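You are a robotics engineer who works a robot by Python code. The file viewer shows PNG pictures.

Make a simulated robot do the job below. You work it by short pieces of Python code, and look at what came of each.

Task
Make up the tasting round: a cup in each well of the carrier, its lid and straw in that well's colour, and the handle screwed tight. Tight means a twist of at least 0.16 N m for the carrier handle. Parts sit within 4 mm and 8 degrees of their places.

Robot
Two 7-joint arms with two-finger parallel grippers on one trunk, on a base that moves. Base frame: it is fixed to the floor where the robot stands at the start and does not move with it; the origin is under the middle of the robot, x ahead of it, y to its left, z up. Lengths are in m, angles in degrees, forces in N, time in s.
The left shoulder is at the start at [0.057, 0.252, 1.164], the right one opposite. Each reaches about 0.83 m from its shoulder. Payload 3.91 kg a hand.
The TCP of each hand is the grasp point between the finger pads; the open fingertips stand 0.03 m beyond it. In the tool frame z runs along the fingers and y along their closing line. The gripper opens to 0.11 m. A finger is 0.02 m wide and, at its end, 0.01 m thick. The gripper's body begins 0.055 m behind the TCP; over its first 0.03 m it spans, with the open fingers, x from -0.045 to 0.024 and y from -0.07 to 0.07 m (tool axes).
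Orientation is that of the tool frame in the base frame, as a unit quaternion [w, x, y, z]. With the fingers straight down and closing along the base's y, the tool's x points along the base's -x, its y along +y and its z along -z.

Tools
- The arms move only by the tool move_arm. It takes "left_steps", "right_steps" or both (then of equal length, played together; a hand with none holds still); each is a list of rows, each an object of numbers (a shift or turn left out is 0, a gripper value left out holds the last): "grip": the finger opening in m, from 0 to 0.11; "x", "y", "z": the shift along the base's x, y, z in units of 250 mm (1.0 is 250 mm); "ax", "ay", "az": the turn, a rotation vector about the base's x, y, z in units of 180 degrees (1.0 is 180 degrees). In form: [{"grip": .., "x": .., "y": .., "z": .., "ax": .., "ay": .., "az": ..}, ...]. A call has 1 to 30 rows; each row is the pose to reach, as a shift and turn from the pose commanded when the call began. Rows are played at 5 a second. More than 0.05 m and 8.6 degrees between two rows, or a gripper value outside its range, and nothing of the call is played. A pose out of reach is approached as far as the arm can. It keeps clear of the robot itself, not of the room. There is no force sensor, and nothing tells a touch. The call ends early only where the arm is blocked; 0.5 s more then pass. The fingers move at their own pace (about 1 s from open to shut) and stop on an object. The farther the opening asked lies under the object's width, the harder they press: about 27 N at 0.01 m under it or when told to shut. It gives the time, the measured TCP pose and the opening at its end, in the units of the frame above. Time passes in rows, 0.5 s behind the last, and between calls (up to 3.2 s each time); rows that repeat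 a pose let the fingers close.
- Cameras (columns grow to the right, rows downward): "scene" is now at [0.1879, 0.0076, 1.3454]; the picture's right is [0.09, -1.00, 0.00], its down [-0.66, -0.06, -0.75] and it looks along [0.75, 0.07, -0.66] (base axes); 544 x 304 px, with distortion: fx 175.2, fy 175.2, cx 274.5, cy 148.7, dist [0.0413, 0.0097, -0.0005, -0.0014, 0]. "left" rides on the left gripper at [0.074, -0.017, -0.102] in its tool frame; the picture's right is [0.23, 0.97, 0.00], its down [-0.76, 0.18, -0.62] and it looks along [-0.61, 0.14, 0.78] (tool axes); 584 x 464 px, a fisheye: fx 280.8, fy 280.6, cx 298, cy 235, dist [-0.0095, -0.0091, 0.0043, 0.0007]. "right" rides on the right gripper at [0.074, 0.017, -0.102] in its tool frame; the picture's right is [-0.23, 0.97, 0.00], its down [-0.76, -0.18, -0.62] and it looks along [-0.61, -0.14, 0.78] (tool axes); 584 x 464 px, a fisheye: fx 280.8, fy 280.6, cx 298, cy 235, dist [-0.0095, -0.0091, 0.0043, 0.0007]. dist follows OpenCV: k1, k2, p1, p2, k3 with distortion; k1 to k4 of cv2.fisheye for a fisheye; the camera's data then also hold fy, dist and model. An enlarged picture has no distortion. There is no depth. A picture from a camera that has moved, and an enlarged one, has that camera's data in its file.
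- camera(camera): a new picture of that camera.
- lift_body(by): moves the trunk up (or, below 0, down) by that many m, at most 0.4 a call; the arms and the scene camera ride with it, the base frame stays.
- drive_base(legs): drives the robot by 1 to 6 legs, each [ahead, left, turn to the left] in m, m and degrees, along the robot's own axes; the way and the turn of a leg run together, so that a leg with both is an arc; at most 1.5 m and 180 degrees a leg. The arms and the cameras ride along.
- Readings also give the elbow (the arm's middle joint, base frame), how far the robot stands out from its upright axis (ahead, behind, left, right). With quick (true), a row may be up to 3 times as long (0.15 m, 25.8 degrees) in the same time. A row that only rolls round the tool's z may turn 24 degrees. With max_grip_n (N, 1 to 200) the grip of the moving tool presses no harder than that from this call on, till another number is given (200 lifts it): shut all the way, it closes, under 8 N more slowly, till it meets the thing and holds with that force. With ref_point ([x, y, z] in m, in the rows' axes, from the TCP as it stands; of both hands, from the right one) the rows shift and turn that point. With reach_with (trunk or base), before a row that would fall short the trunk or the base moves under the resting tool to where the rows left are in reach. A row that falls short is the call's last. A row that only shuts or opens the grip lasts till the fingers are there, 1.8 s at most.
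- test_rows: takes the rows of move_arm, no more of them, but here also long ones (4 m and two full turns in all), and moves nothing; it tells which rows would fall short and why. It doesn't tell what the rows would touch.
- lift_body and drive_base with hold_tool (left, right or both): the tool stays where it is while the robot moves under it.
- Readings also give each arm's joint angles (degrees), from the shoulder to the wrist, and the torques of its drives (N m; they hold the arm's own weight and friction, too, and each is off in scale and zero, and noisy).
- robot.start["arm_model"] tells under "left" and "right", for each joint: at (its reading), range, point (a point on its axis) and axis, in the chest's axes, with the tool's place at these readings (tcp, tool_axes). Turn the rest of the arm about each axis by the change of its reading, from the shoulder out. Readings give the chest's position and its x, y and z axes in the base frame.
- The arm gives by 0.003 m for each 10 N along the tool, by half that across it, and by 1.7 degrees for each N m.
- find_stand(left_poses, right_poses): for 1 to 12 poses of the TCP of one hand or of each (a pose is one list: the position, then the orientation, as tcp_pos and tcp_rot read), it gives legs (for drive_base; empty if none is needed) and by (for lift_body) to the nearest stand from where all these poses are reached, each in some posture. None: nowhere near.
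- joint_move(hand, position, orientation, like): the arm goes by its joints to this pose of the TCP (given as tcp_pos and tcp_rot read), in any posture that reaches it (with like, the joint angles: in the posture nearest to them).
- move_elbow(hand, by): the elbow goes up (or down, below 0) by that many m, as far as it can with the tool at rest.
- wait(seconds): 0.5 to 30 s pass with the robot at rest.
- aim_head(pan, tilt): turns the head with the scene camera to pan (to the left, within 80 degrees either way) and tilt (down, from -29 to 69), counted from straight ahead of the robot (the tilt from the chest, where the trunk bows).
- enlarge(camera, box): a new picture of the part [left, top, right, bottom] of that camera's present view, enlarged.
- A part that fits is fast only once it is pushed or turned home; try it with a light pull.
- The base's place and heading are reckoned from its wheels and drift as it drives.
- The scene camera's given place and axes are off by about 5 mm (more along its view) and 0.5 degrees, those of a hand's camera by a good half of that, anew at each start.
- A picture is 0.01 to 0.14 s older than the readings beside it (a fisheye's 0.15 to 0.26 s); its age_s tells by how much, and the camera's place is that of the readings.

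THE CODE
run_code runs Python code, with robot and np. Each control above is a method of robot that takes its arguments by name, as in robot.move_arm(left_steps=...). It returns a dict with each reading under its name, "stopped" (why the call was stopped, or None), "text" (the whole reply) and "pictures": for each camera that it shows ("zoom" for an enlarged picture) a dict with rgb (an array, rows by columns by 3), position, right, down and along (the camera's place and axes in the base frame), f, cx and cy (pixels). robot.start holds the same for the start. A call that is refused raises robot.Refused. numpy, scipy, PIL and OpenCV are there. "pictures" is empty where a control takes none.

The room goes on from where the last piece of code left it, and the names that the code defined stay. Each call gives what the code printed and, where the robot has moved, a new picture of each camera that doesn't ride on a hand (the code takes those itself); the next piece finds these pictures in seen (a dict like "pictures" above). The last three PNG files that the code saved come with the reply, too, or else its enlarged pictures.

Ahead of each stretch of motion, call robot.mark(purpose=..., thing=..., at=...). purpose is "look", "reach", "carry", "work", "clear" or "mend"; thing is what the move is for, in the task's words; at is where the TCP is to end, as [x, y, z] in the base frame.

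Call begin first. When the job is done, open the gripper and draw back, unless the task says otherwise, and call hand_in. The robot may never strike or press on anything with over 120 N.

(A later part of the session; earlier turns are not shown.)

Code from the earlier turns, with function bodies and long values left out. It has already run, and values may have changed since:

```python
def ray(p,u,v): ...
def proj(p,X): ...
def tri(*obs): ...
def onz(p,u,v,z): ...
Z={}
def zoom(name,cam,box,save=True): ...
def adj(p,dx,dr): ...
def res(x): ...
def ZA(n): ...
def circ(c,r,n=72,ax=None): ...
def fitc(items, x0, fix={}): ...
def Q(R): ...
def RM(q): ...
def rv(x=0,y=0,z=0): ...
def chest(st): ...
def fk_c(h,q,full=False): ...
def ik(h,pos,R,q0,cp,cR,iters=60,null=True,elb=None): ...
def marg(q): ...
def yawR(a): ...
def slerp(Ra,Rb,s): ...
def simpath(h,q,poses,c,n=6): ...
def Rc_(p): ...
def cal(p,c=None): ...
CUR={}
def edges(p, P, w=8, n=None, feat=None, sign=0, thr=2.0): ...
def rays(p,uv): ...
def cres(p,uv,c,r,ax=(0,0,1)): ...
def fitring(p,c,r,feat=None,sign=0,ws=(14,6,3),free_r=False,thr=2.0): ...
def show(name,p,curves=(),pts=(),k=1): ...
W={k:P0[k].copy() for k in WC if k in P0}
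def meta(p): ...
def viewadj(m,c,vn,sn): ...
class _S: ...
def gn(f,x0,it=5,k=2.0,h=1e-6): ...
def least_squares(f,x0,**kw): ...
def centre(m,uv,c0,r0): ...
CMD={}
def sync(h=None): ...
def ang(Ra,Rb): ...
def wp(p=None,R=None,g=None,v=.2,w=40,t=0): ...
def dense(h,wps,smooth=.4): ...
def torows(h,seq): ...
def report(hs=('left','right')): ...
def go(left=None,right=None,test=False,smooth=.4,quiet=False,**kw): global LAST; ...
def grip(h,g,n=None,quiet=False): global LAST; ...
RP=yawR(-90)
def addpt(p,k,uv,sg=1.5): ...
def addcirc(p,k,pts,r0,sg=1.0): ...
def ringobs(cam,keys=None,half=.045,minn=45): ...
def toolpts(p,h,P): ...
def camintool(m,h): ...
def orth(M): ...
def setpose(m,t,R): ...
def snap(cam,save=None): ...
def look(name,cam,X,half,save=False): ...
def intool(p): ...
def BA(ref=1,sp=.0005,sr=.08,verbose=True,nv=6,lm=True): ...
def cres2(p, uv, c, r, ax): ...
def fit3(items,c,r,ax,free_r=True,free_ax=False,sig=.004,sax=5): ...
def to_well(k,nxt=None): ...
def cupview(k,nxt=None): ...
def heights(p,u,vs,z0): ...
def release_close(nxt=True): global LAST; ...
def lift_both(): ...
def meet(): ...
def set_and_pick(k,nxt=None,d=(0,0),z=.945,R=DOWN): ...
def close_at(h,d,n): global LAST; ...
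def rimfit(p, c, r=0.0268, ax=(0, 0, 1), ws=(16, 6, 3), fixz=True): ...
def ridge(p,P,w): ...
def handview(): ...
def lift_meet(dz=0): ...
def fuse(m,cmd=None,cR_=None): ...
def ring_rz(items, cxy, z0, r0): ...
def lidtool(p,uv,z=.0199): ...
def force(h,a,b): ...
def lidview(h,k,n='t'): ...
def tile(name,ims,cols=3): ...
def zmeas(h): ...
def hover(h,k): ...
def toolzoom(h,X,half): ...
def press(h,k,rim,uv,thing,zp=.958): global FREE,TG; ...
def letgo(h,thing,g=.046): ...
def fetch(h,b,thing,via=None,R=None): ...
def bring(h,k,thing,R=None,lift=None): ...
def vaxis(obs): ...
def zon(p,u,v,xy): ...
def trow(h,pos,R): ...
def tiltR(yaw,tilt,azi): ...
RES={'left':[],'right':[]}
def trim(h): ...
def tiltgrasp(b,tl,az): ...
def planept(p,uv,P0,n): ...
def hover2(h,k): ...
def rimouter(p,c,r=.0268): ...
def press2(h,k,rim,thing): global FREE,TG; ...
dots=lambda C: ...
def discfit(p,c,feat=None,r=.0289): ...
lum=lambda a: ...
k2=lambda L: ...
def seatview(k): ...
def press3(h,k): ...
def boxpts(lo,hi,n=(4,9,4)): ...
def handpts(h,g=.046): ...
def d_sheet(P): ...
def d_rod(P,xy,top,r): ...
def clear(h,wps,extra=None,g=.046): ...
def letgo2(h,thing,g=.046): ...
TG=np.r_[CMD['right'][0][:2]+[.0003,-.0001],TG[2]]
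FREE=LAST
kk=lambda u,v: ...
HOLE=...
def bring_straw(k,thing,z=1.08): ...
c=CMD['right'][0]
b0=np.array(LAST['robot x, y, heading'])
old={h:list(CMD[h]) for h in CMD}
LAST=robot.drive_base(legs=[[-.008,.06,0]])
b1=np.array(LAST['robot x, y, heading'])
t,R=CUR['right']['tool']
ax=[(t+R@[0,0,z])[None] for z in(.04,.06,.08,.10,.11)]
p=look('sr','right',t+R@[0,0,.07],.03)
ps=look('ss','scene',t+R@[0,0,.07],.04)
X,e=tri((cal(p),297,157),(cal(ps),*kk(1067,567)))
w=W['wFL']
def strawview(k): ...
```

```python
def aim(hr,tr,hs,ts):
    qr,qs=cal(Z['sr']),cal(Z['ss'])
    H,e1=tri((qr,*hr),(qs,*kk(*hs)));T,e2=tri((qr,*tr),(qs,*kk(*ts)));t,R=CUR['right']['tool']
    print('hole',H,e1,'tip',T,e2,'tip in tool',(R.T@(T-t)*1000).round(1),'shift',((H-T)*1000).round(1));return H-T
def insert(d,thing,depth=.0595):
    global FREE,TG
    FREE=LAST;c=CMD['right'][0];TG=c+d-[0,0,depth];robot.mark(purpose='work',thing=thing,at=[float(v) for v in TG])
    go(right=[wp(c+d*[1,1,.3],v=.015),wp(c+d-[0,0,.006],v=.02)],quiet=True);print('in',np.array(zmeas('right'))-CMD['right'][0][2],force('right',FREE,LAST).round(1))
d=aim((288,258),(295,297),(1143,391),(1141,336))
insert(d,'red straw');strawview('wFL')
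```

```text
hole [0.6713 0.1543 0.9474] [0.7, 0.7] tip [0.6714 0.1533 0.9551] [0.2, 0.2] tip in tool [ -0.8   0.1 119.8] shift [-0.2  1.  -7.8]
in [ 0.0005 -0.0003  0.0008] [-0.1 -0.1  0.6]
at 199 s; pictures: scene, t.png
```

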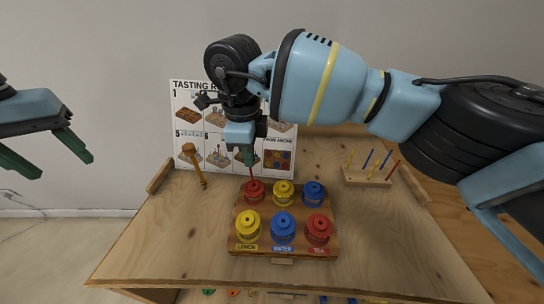

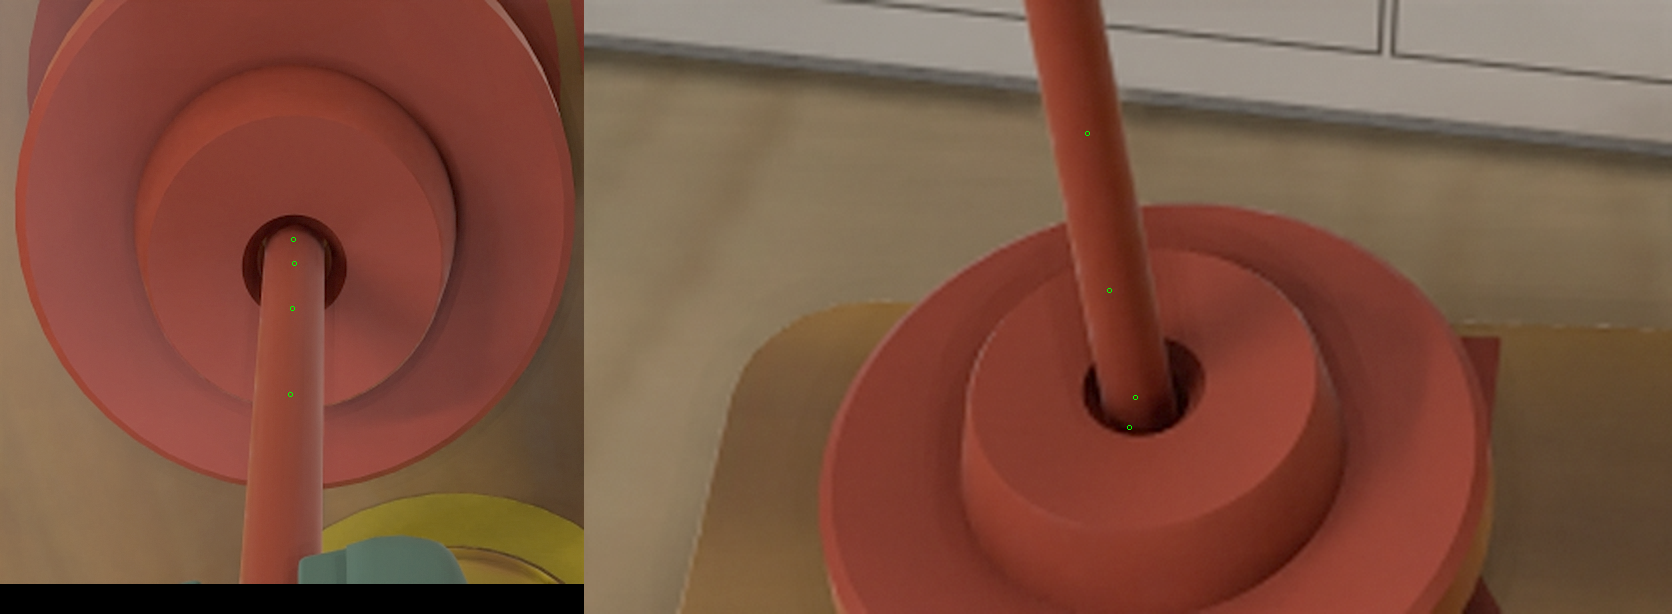

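```python
TG=TG+[-.0003,-.0004,-.001]
go(right=[wp(TG+[0,0,.008],v=.06),wp(TG,v=.02)],quiet=True);print(np.array(zmeas('right'))-CMD['right'][0][2],force('right',FREE,LAST).round(1))
def topview(k,n='t'):
    for c_ in('scene','right'):snap(c_)
    h=np.r_[W[k][:2],.9474];t,R=CUR['right']['tool']
    tile(n,[show(None,look('a','right',t+R@[0,0,.03],.035)),show(None,look('b','scene',h+[0,0,.01],.05),k=2)])
topview('wFL')
```

```text
[-0.0001  0.0005  0.0011] [ 0.8 -0.5 -0.5]
at 200 s; pictures: scene, t.png
```

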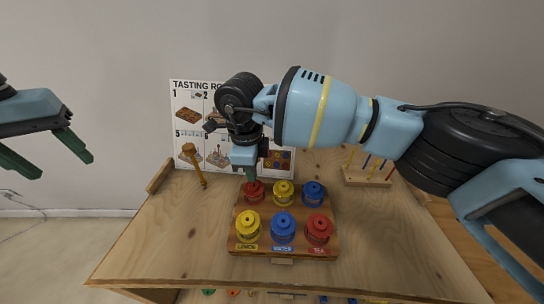

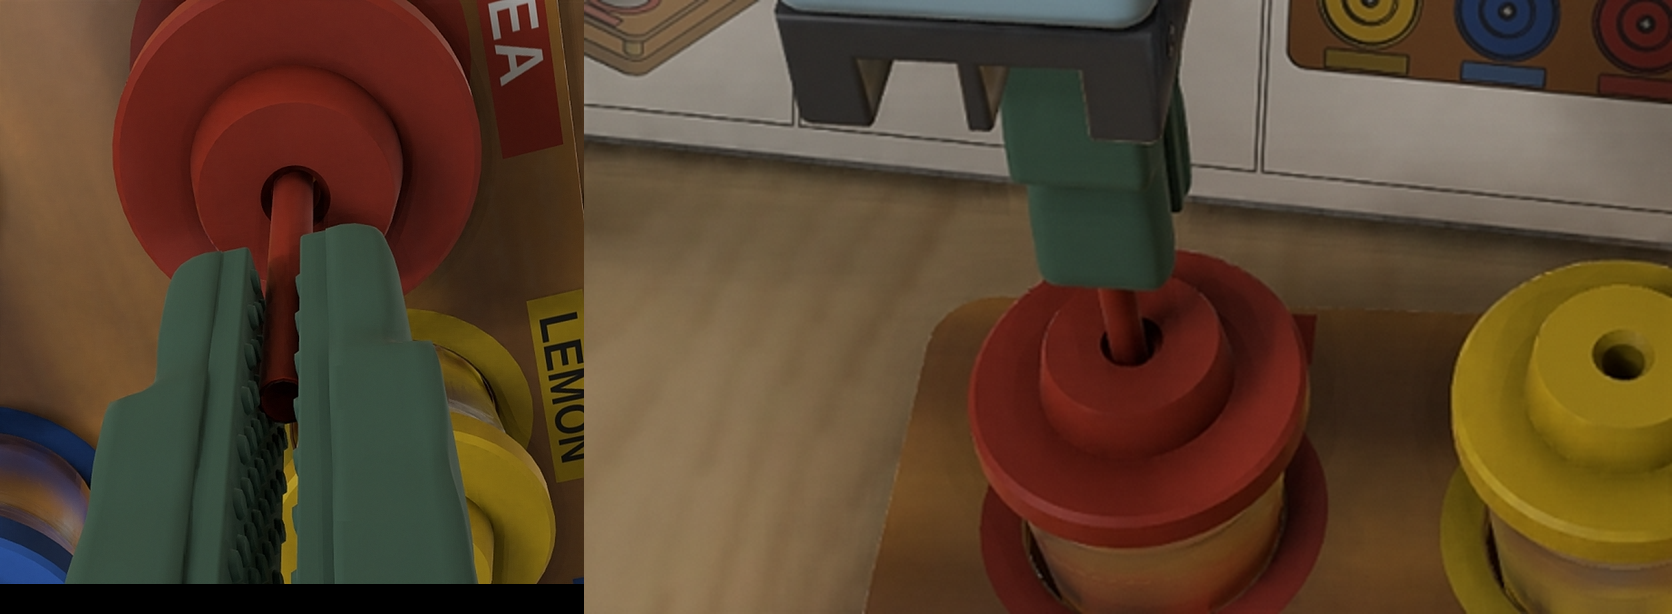

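```python
F2=LAST
go(right=[wp(TG-[0,0,.0025],v=.015)],smooth=.2,quiet=True);print(np.array(zmeas('right'))-CMD['right'][0][2],force('right',F2,LAST).round(1),CMD['right'][0])
p1=toolzoom('right',[0,0,.02],.025)
robot.mark(purpose='clear',thing='red straw',at=[float(TG[0]),float(TG[1]),1.05])
grip('right',.022,quiet=True);print(np.array(zmeas('right'))-CMD['right'][0][2])
p2=toolzoom('right',[0,0,.02],.025)
tile('t',[show(None,p1),show(None,p2)])
```

```text
[0.0028 0.0018 0.0018] [-0.6 -0.6  4.7] [0.6709 0.1548 1.0045]
[ 0.0005  0.0001 -0.0004]
at 202 s; pictures: scene, t.png
```

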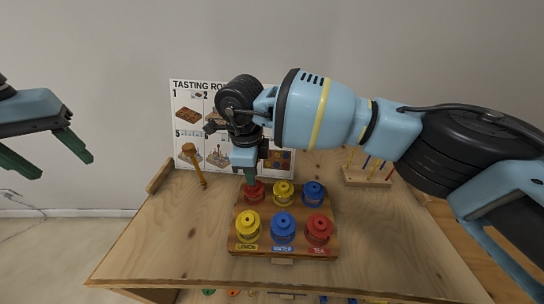

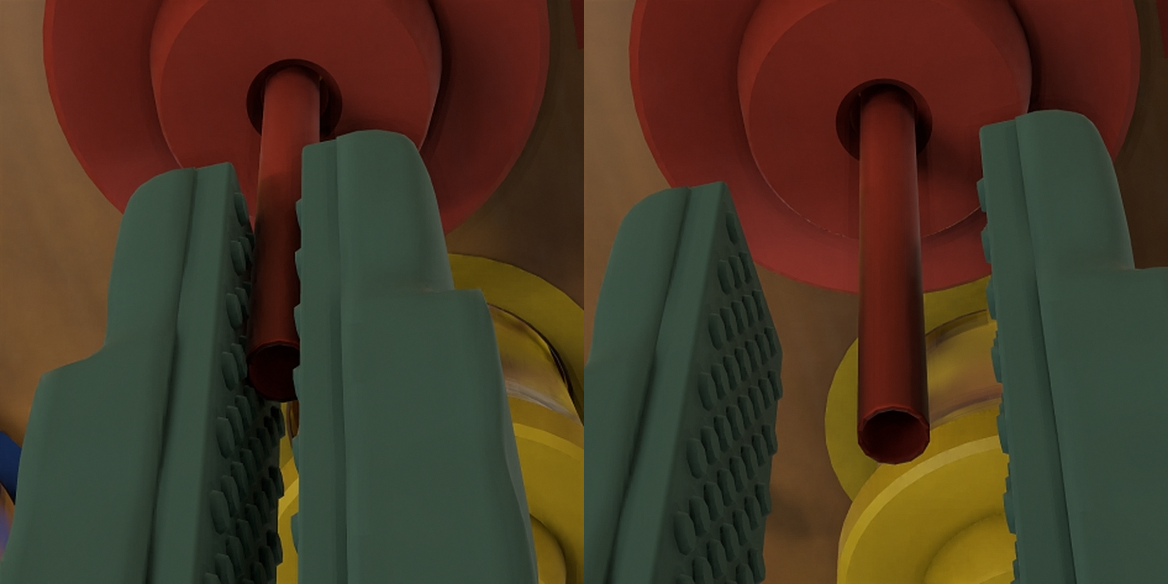

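```python
def fetch_straw(k,thing):
    c=CMD['right'][0];s=HOLE[k]+SOFF;u=np.r_[s-c[:2],0];u/=np.linalg.norm(u)
    robot.mark(purpose='reach',thing=thing,at=[float(s[0]),float(s[1]),.981])
    go(right=[wp([c[0],c[1],1.045],v=.1),wp(np.r_[(c+.02*u)[:2],1.06],g=.024,v=.15),wp(np.r_[s-.02*u[:2],1.05],v=.22),wp([s[0]-.002,s[1],1.03],v=.1),wp([s[0]-.0015,s[1],1.0],v=.07),wp([s[0],s[1],.981],v=.05)],quiet=True);trim('right')
    snap('right');snap('scene');t,R=CUR['right']['tool'];h=np.r_[t[:2],.8869]
    tile('t',[show(None,look('fr','right',np.r_[s,.93],.04),[h[None]]),show(None,look('fs','scene',np.r_[s,.92],.05),[h[None]],k=2)])
SOFF=np.array([.0005,.0003])
fetch_straw('NM','yellow straw')
```

```text
trim right [-0.3 -0.   0. ] [0.04 0.01 0.06]
at 206 s; pictures: scene, t.png
```

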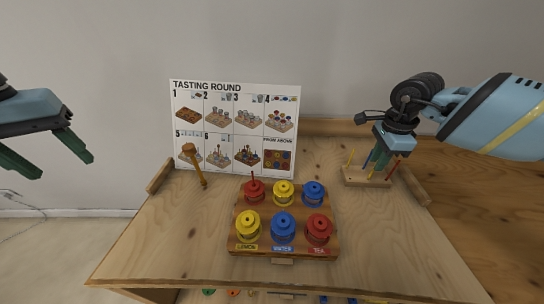

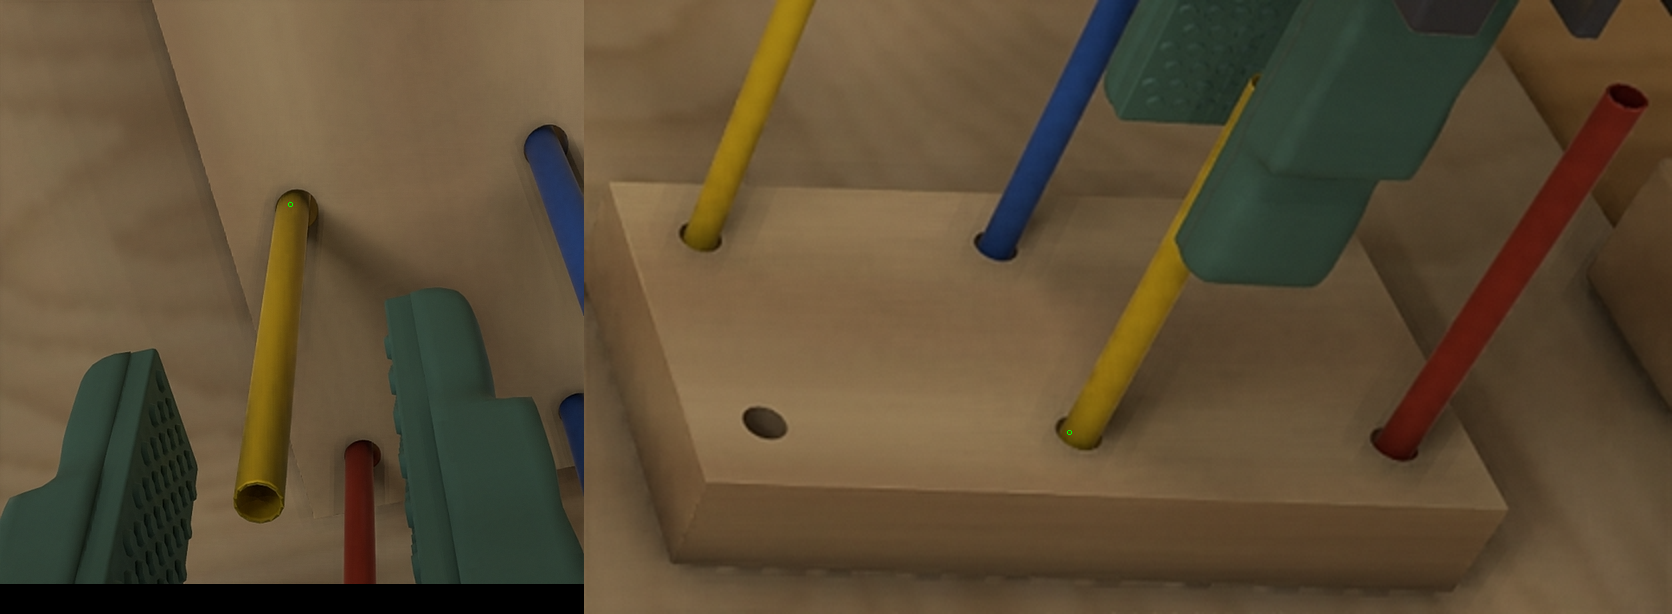

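```python
def pinch(d=(0,0)):
    global LAST
    row=dict(x=d[0]/.25,y=d[1]/.25)
    rows=[row,dict(row,grip=.001)] if np.any(d) else [dict(grip=.001)]
    LAST=robot.move_arm(right_steps=rows,max_grip_n=10);CMD['right'][0]=CMD['right'][0]+[d[0],d[1],0];CMD['right'][2]=.001;print('width',LAST['right_width']);assert .0035<LAST['right_width']<.007
def bring_straw(k,thing,z=1.077,via=None):
    c=CMD['right'][0];w=W[k];u=(w-c)*[1,1,0];u/=np.linalg.norm(u)
    robot.mark(purpose='carry',thing=thing,at=[float(w[0]),float(w[1]),1.007])
    go(right=[wp(c+[0,0,.03],v=.06),wp(c+[0,0,.06],v=.12),wp(np.r_[(c+.02*u)[:2],1.098],v=.15)]+(via or [])+[wp(np.r_[(w-.015*u)[:2],1.095],v=.2),wp([w[0],w[1],z],v=.06)],quiet=True);trim('right')
    strawview(k)
pinch((.0007,-.0008));SOFF+=[.0005,-.0008]
bring_straw('wNL','yellow straw')
```

```text
width 0.0049
trim right [ 0.1 -0.3 -0.2] [ 0.01 -0.01  0.04]
at 212 s; pictures: scene, t.png
```

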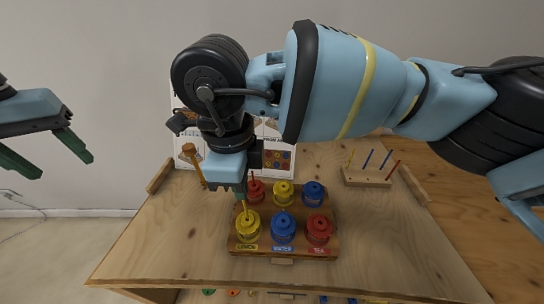

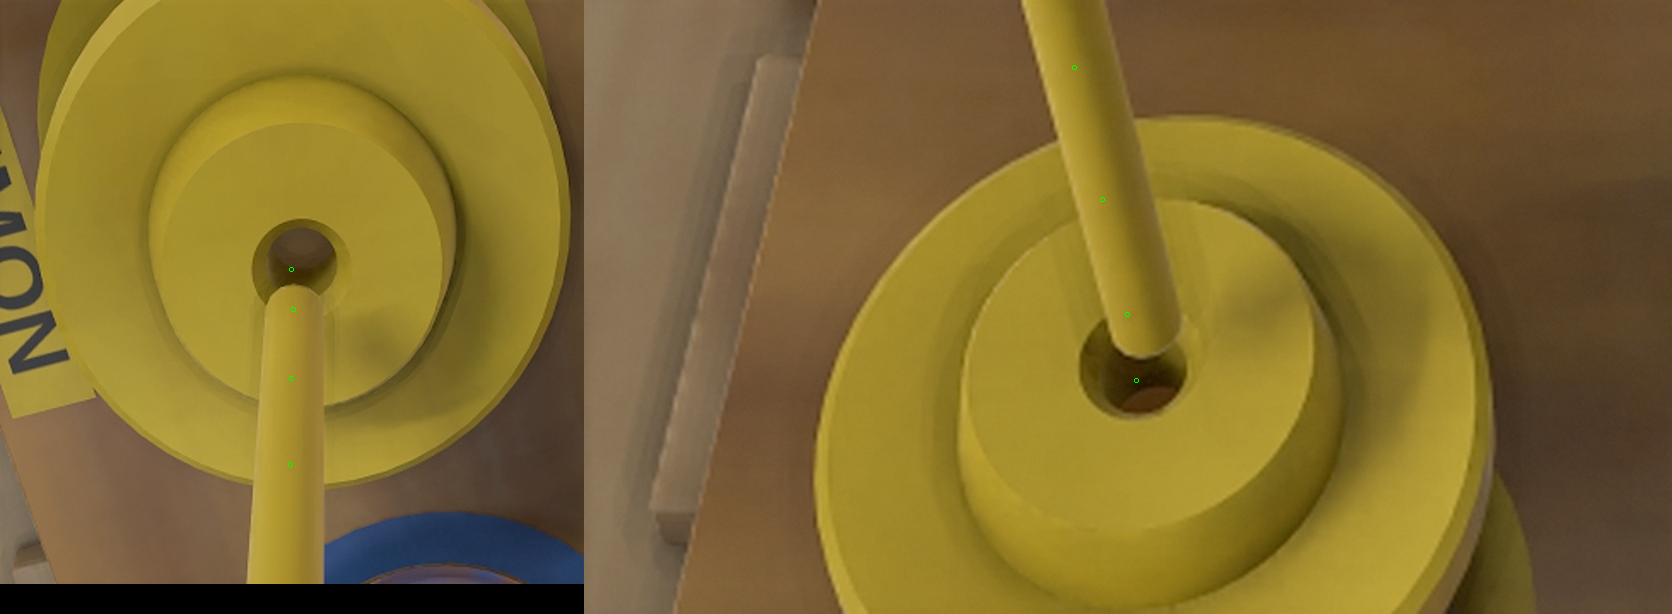

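```python
def insert2(d,thing,k):
    global FREE,TG
    FREE=LAST;c=CMD['right'][0];TG=np.r_[(c+d)[:2],1.006];robot.mark(purpose='work',thing=thing,at=[float(v) for v in TG])
    go(right=[wp(c+d*[1,1,.3],v=.012),wp(c+d-[0,0,.006],v=.02),wp(TG+[0,0,.008],v=.06),wp(TG,v=.02)],quiet=True)
    print(np.array(zmeas('right'))-TG[2],force('right',FREE,LAST).round(1));topview(k)
d=aim((302,267),(294,312),(1141,361),(1145,324))
insert2(d,'yellow straw','wNL')
```

```text
hole [0.5766 0.1512 0.9479] [0.2, 0.2] tip [0.5754 0.1497 0.9565] [0.2, 0.2] tip in tool [ -1.1   0.  120.2] shift [ 1.1  1.5 -8.6]
[0.0014 0.0017 0.001 ] [ 0.5 -0.6  2.4]
at 215 s; pictures: scene, t.png
```

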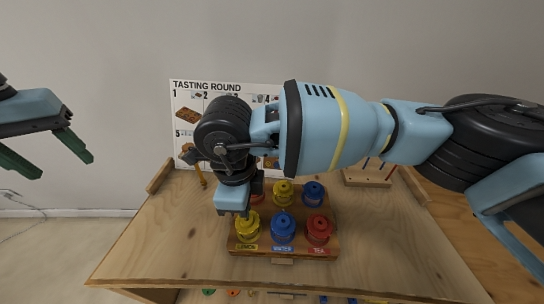

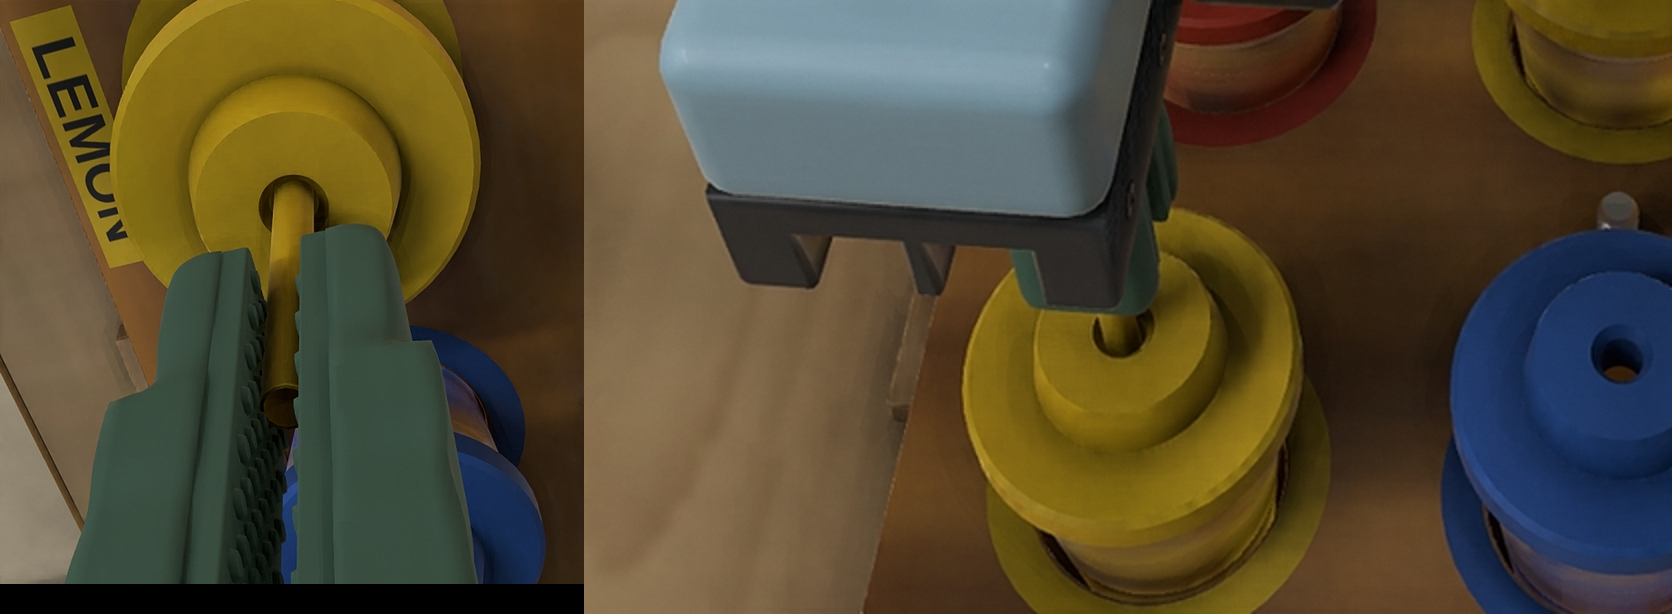

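```python
def drop(thing):
    robot.mark(purpose='clear',thing=thing,at=[float(TG[0]),float(TG[1]),1.05]);grip('right',.022,quiet=True)
drop('yellow straw');fetch_straw('FL','yellow straw')
```

```text
trim right [ 0.  -0.   0.2] [ 0.04 -0.02  0.03]
at 220 s; pictures: scene, t.png
```

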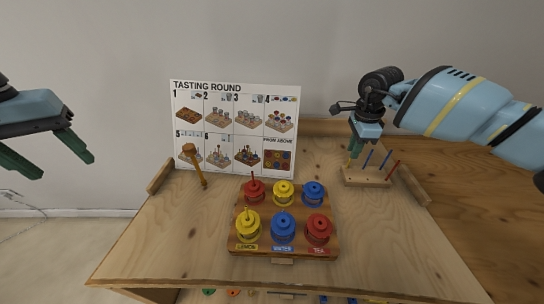

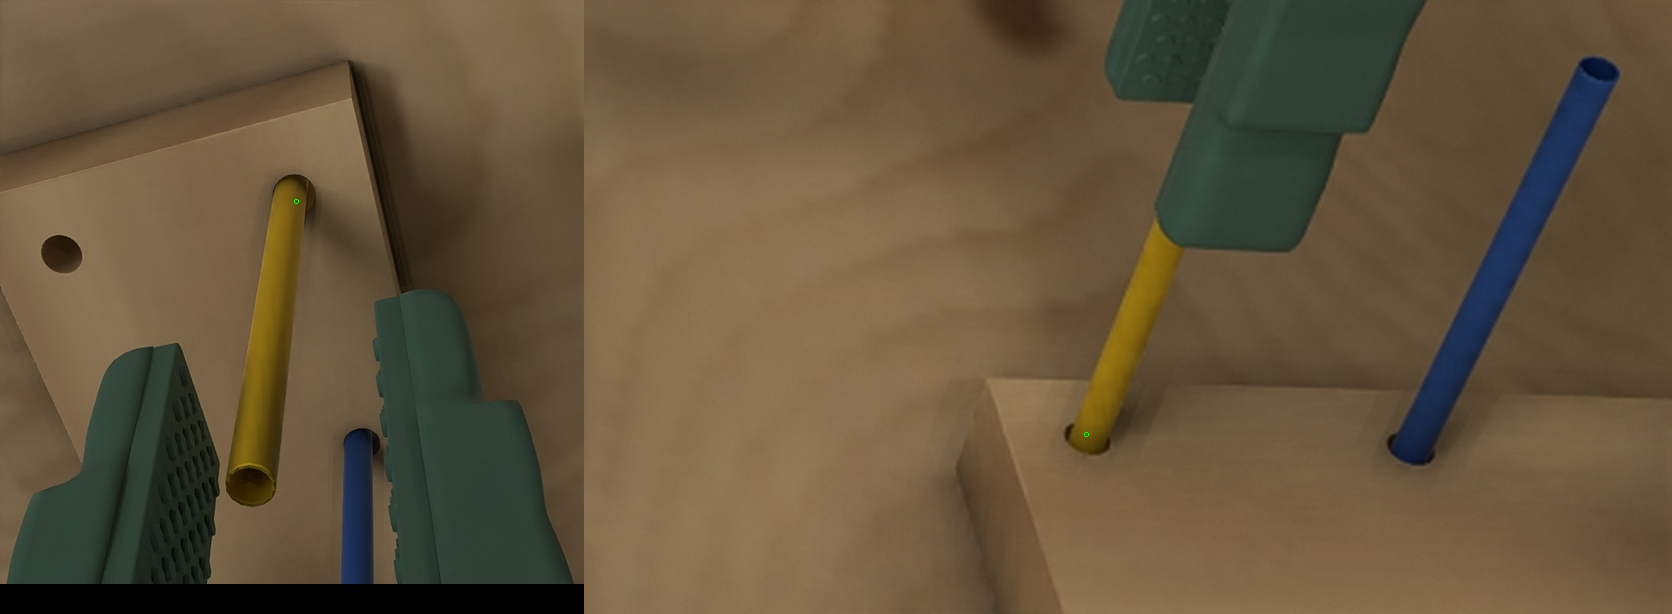

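```python
pinch();bring_straw('wFM','yellow straw')
```

```text
width 0.005
trim right [0.1 0.  0.1] [ 0.02 -0.01  0.01]
at 225 s; pictures: scene, t.png
```

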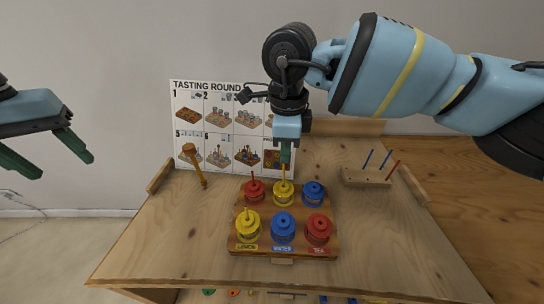

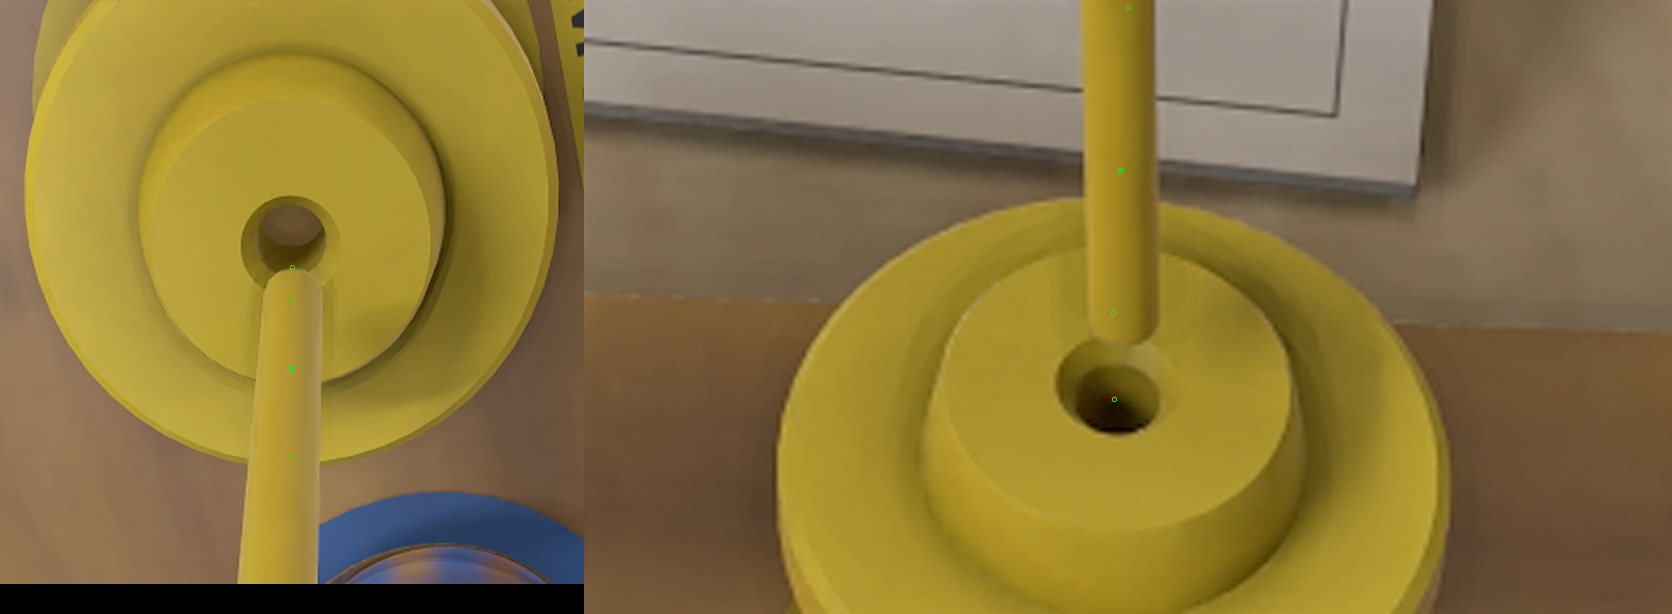

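```python
def insert2(d,thing,k):
    global FREE,TG
    FREE=LAST;c=CMD['right'][0];TG=np.r_[(c+d)[:2]+[-.0001,-.0006],1.0063];robot.mark(purpose='work',thing=thing,at=[float(v) for v in TG])
    go(right=[wp(c+d*[1,1,.3],v=.012),wp(c+d-[0,.0001,.006],v=.02),wp(TG+[0,0,.008],v=.06),wp(TG,v=.02)],quiet=True)
    dz=np.array(zmeas('right'))-TG[2];F=force('right',FREE,LAST);print(dz,F.round(1));topview(k,'u');assert dz.mean()<.003 and F[2]<7
d=aim((291,244),(293,296),(1117,387),(1123,318))
insert2(d,'yellow straw','wFM')
```

```text
hole [0.6744 0.0733 0.9471] [1.3, 1.3] tip [0.674  0.0723 0.9576] [0.4, 0.4] tip in tool [ -0.4   0.1 119.6] shift [  0.4   1.  -10.5]
[0.0019 0.0021 0.0013] [ 0.3 -0.4 -0.5]
at 228 s; pictures: scene, u.png
```

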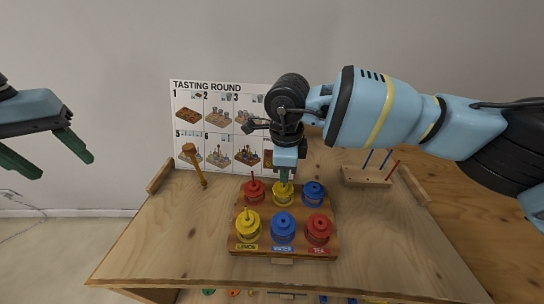

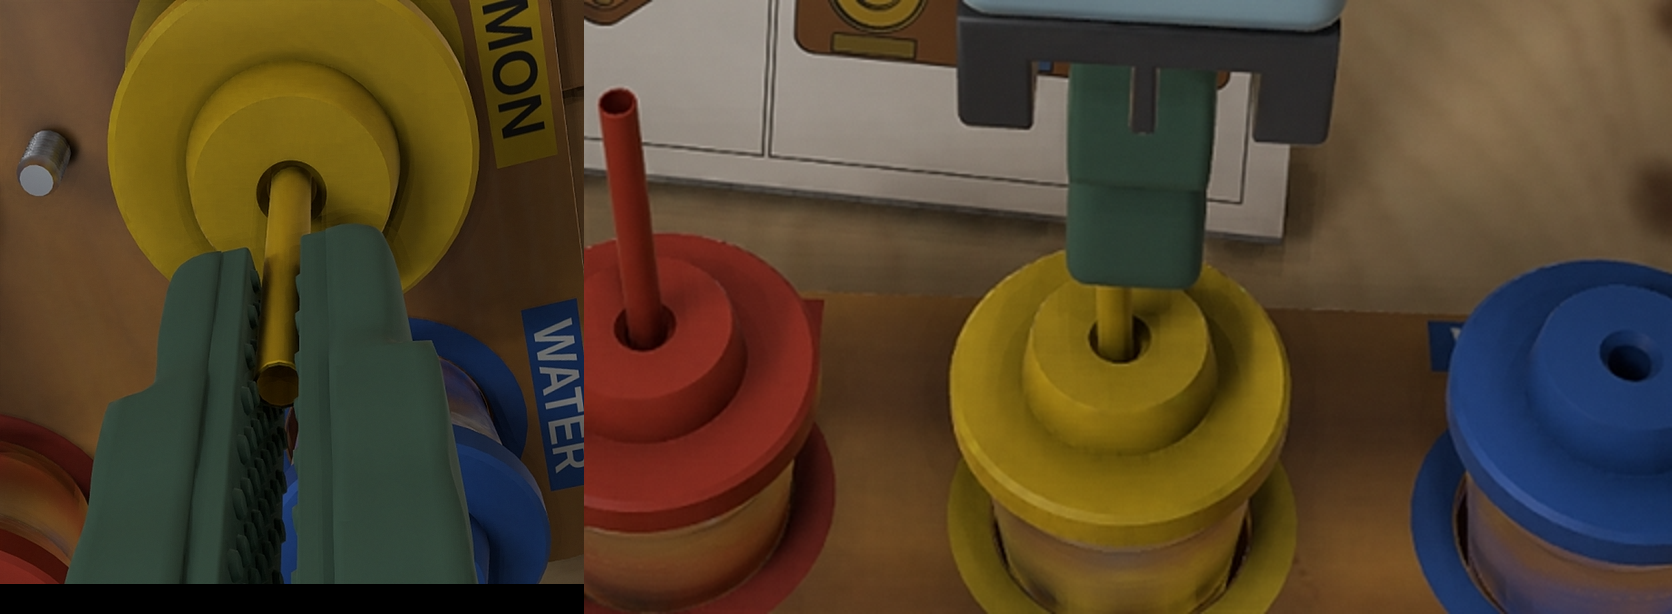

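```python
drop('yellow straw');fetch_straw('FM','blue straw')
```

```text
trim right [0.  0.  0.1] [-0.01  0.02 -0.03]
at 232 s; pictures: scene, t.png
```

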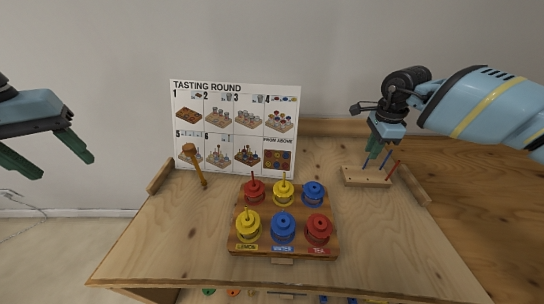

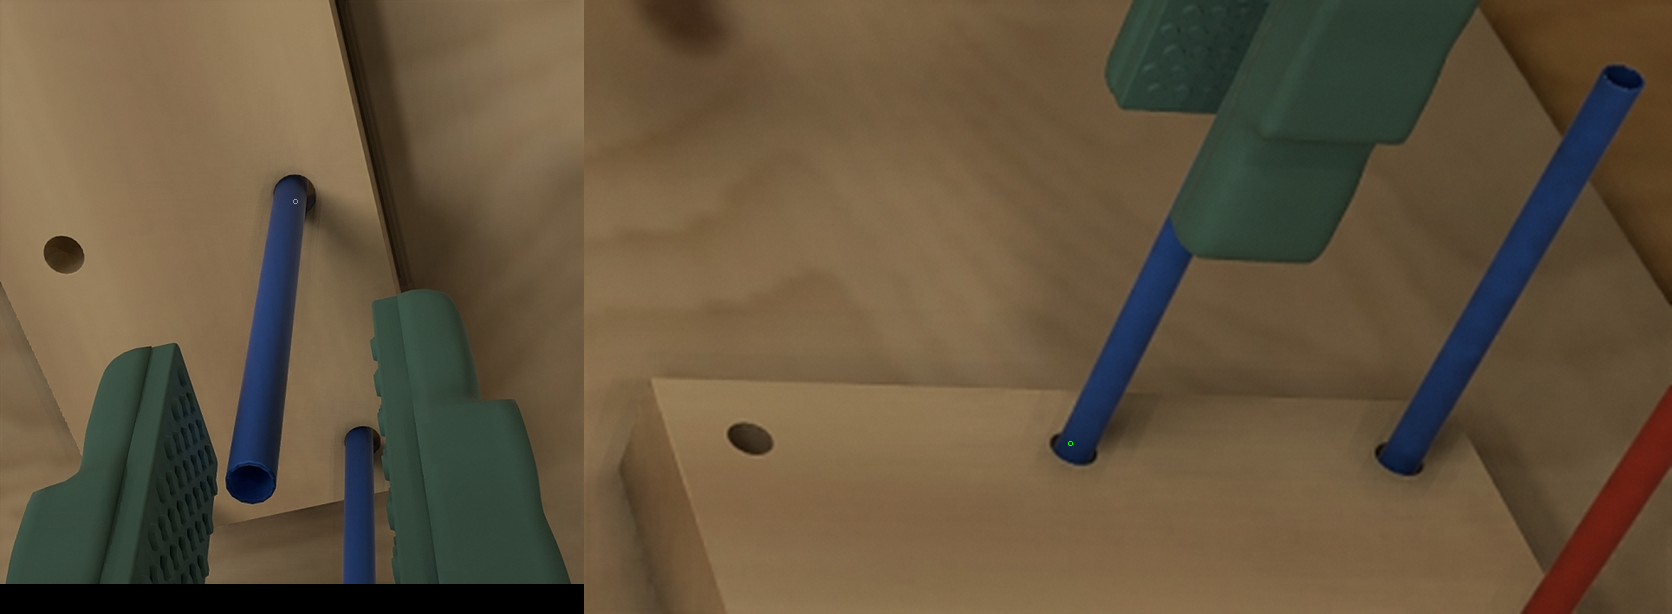

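```python
pinch();bring_straw('wNM','blue straw')
```

```text
width 0.0047
trim right [ 0.  -0.1 -0.2] [-0.01  0.02 -0.03]
at 238 s; pictures: scene, t.png
```

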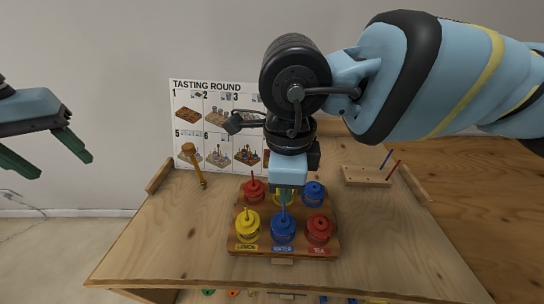

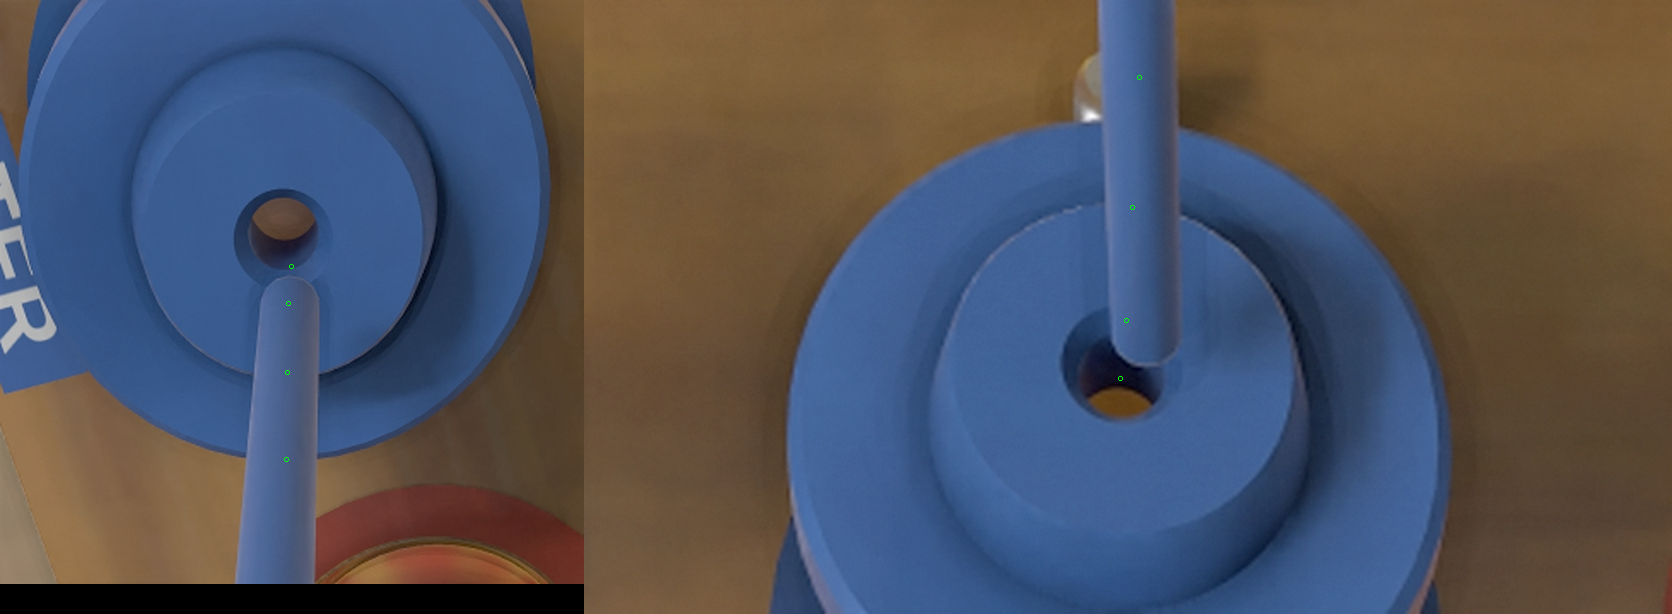

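```python
def lean(ts,up):
    q=cal(Z['ss']);x=CUR['right']['tool'][0][0];P=[]
    for uv in(ts,up):
        o,d=ray(q,*kk(*uv));P.append(o+d*(x-o[0])/d[0])
    s=(P[1][1]-P[0][1])/(P[1][2]-P[0][2]);print('lean deg',np.degrees(s).round(1));return s
def insert3(d,s,thing,k):
    global FREE,TG
    FREE=LAST;c=CMD['right'][0];TG=np.r_[(c+d)[:2]+[0,-s*.054],1.0061];robot.mark(purpose='work',thing=thing,at=[float(v) for v in TG])
    go(right=[wp(c+d*[1,1,.3],v=.012),wp(c+d-[0,0,.006],v=.02),wp(TG+[0,s*.008,.008],v=.06),wp(TG,v=.02)],quiet=True)
    dz=np.array(zmeas('right'))-TG[2];F=force('right',FREE,LAST);print(dz,F.round(1));topview(k,'u');assert dz.mean()<.003 and F[2]<7
d=aim((283,237),(290,304),(1121,365),(1146,334));s=lean((1146,334),(1137,0))
insert3(d,s,'blue straw','wNM')
```

```text
hole [0.5783 0.0707 0.9469] [1.6, 1.6] tip [0.5776 0.0677 0.9552] [0.4, 0.4] tip in tool [ -1.4   0.1 121.2] shift [ 0.7  3.  -8.3]
lean deg 2.5
[0.0013 0.0012 0.0023] [-0.6 -0.8  3.8]
at 241 s; pictures: scene, u.png
```

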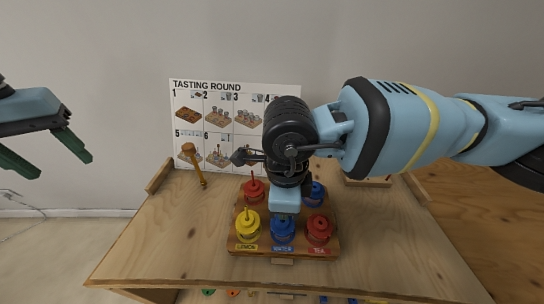

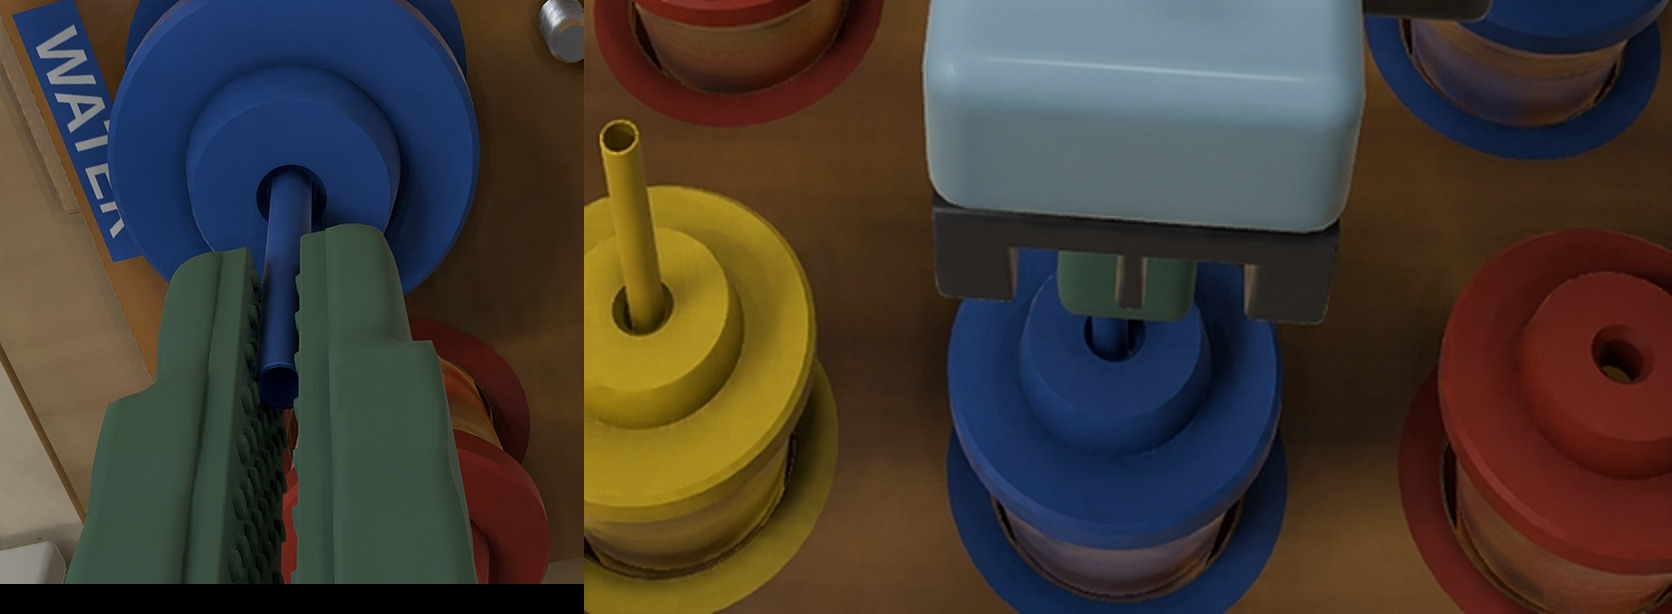

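```python
drop('blue straw');fetch_straw('FR','blue straw')
```

```text
trim right [ 0.  -0.   0.2] [ 0.02  0.02 -0.01]
at 245 s; pictures: scene, t.png
```

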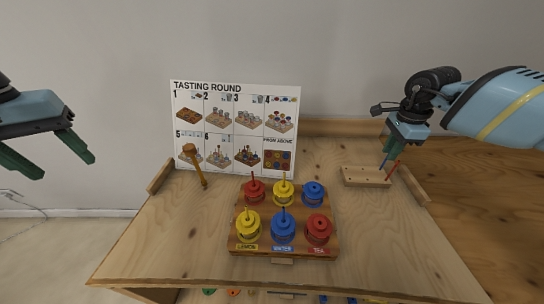

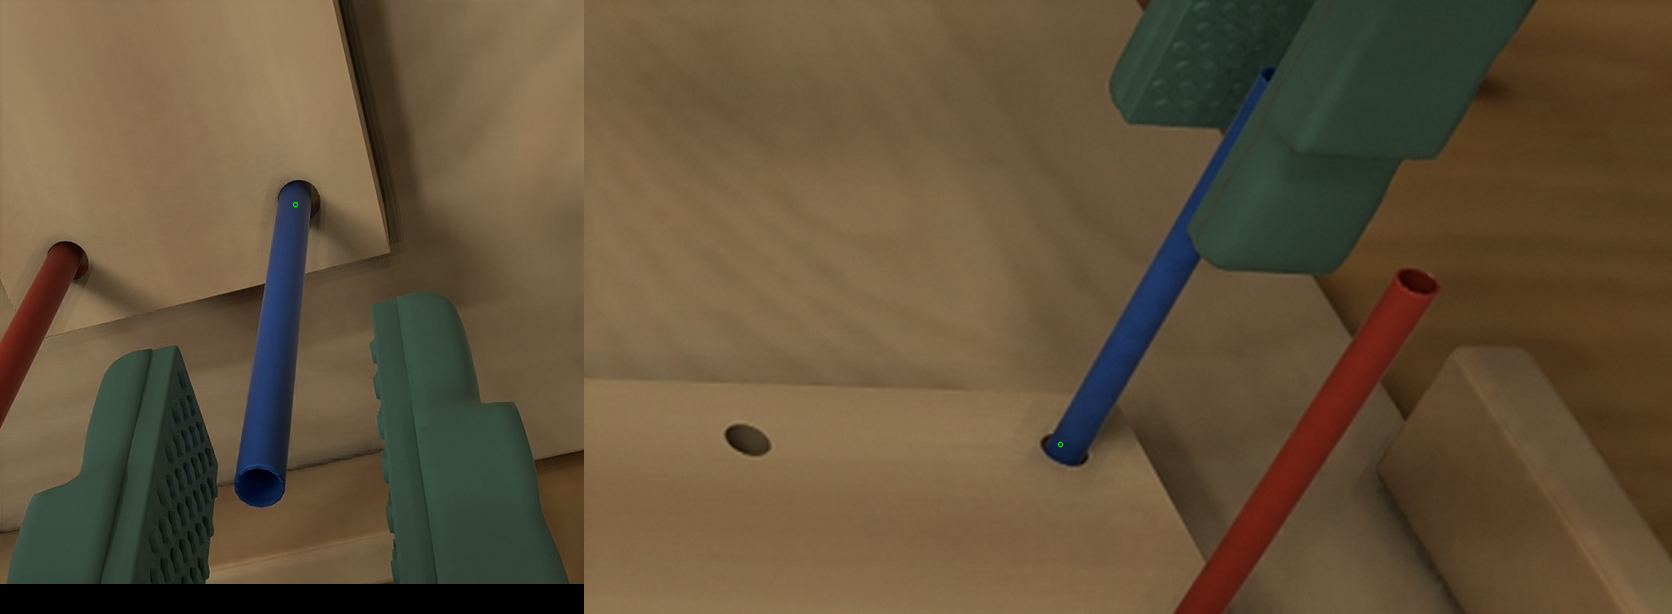

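```python
pinch();bring_straw('wFR','blue straw')
```

```text
width 0.0048
trim right [ 0.  -0.1  0.1] [ 0.    0.01 -0.01]
at 250 s; pictures: scene, t.png
```

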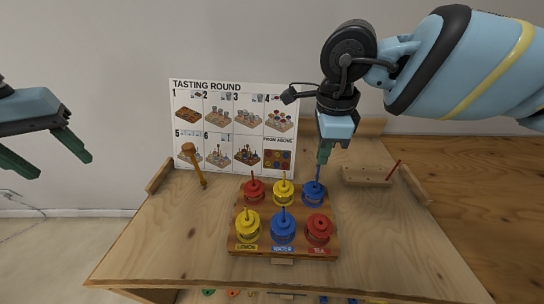

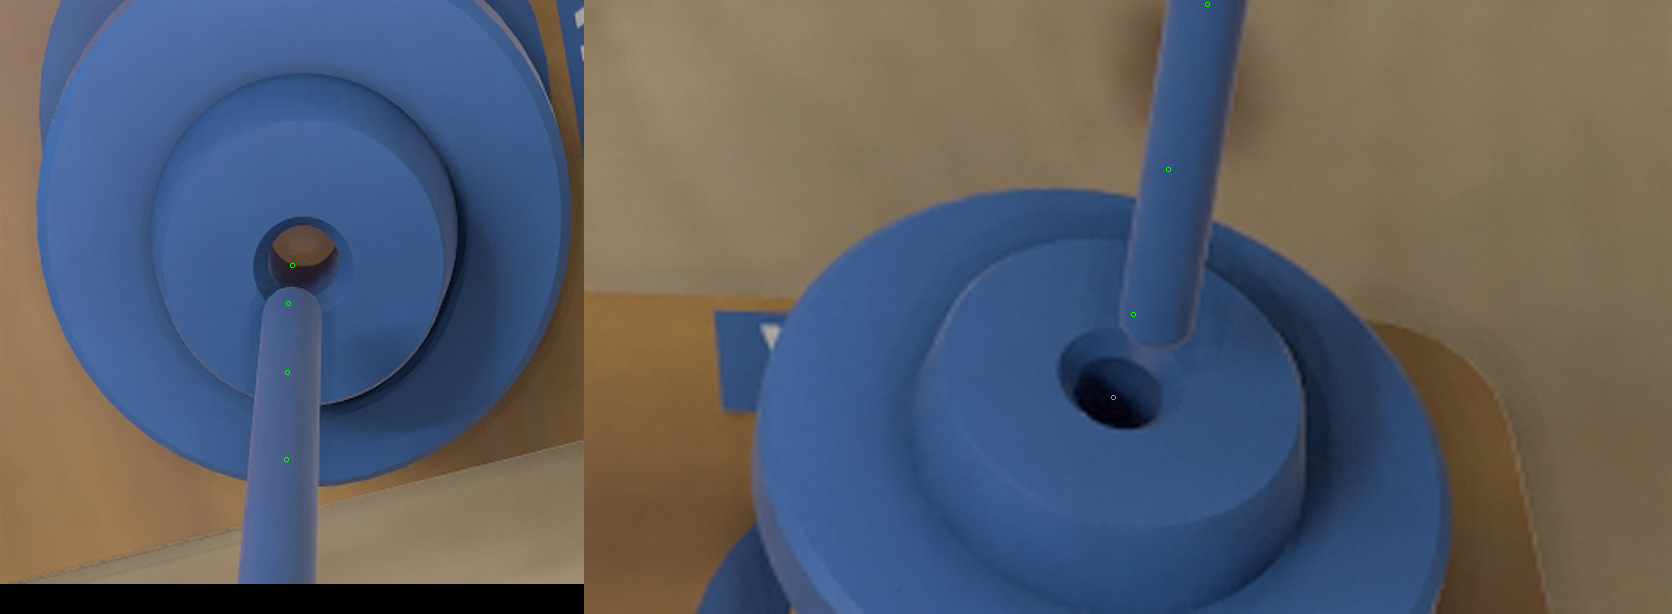

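```python
d=aim((303,265),(291,314),(1120,379),(1157,320));s=lean((1157,320),(1207,0))
insert3(d,s,'blue straw','wFR')
```

```text
hole [ 0.6774 -0.0099  0.9482] [0.3, 0.3] tip [ 0.6759 -0.0112  0.9582] [0.4, 0.4] tip in tool [ -1.6  -0.1 119.1] shift [  1.5   1.4 -10. ]
lean deg 3.0
[0.0018 0.0003 0.0009] [-1.  -0.6  1.5]
at 253 s; pictures: scene, u.png
```

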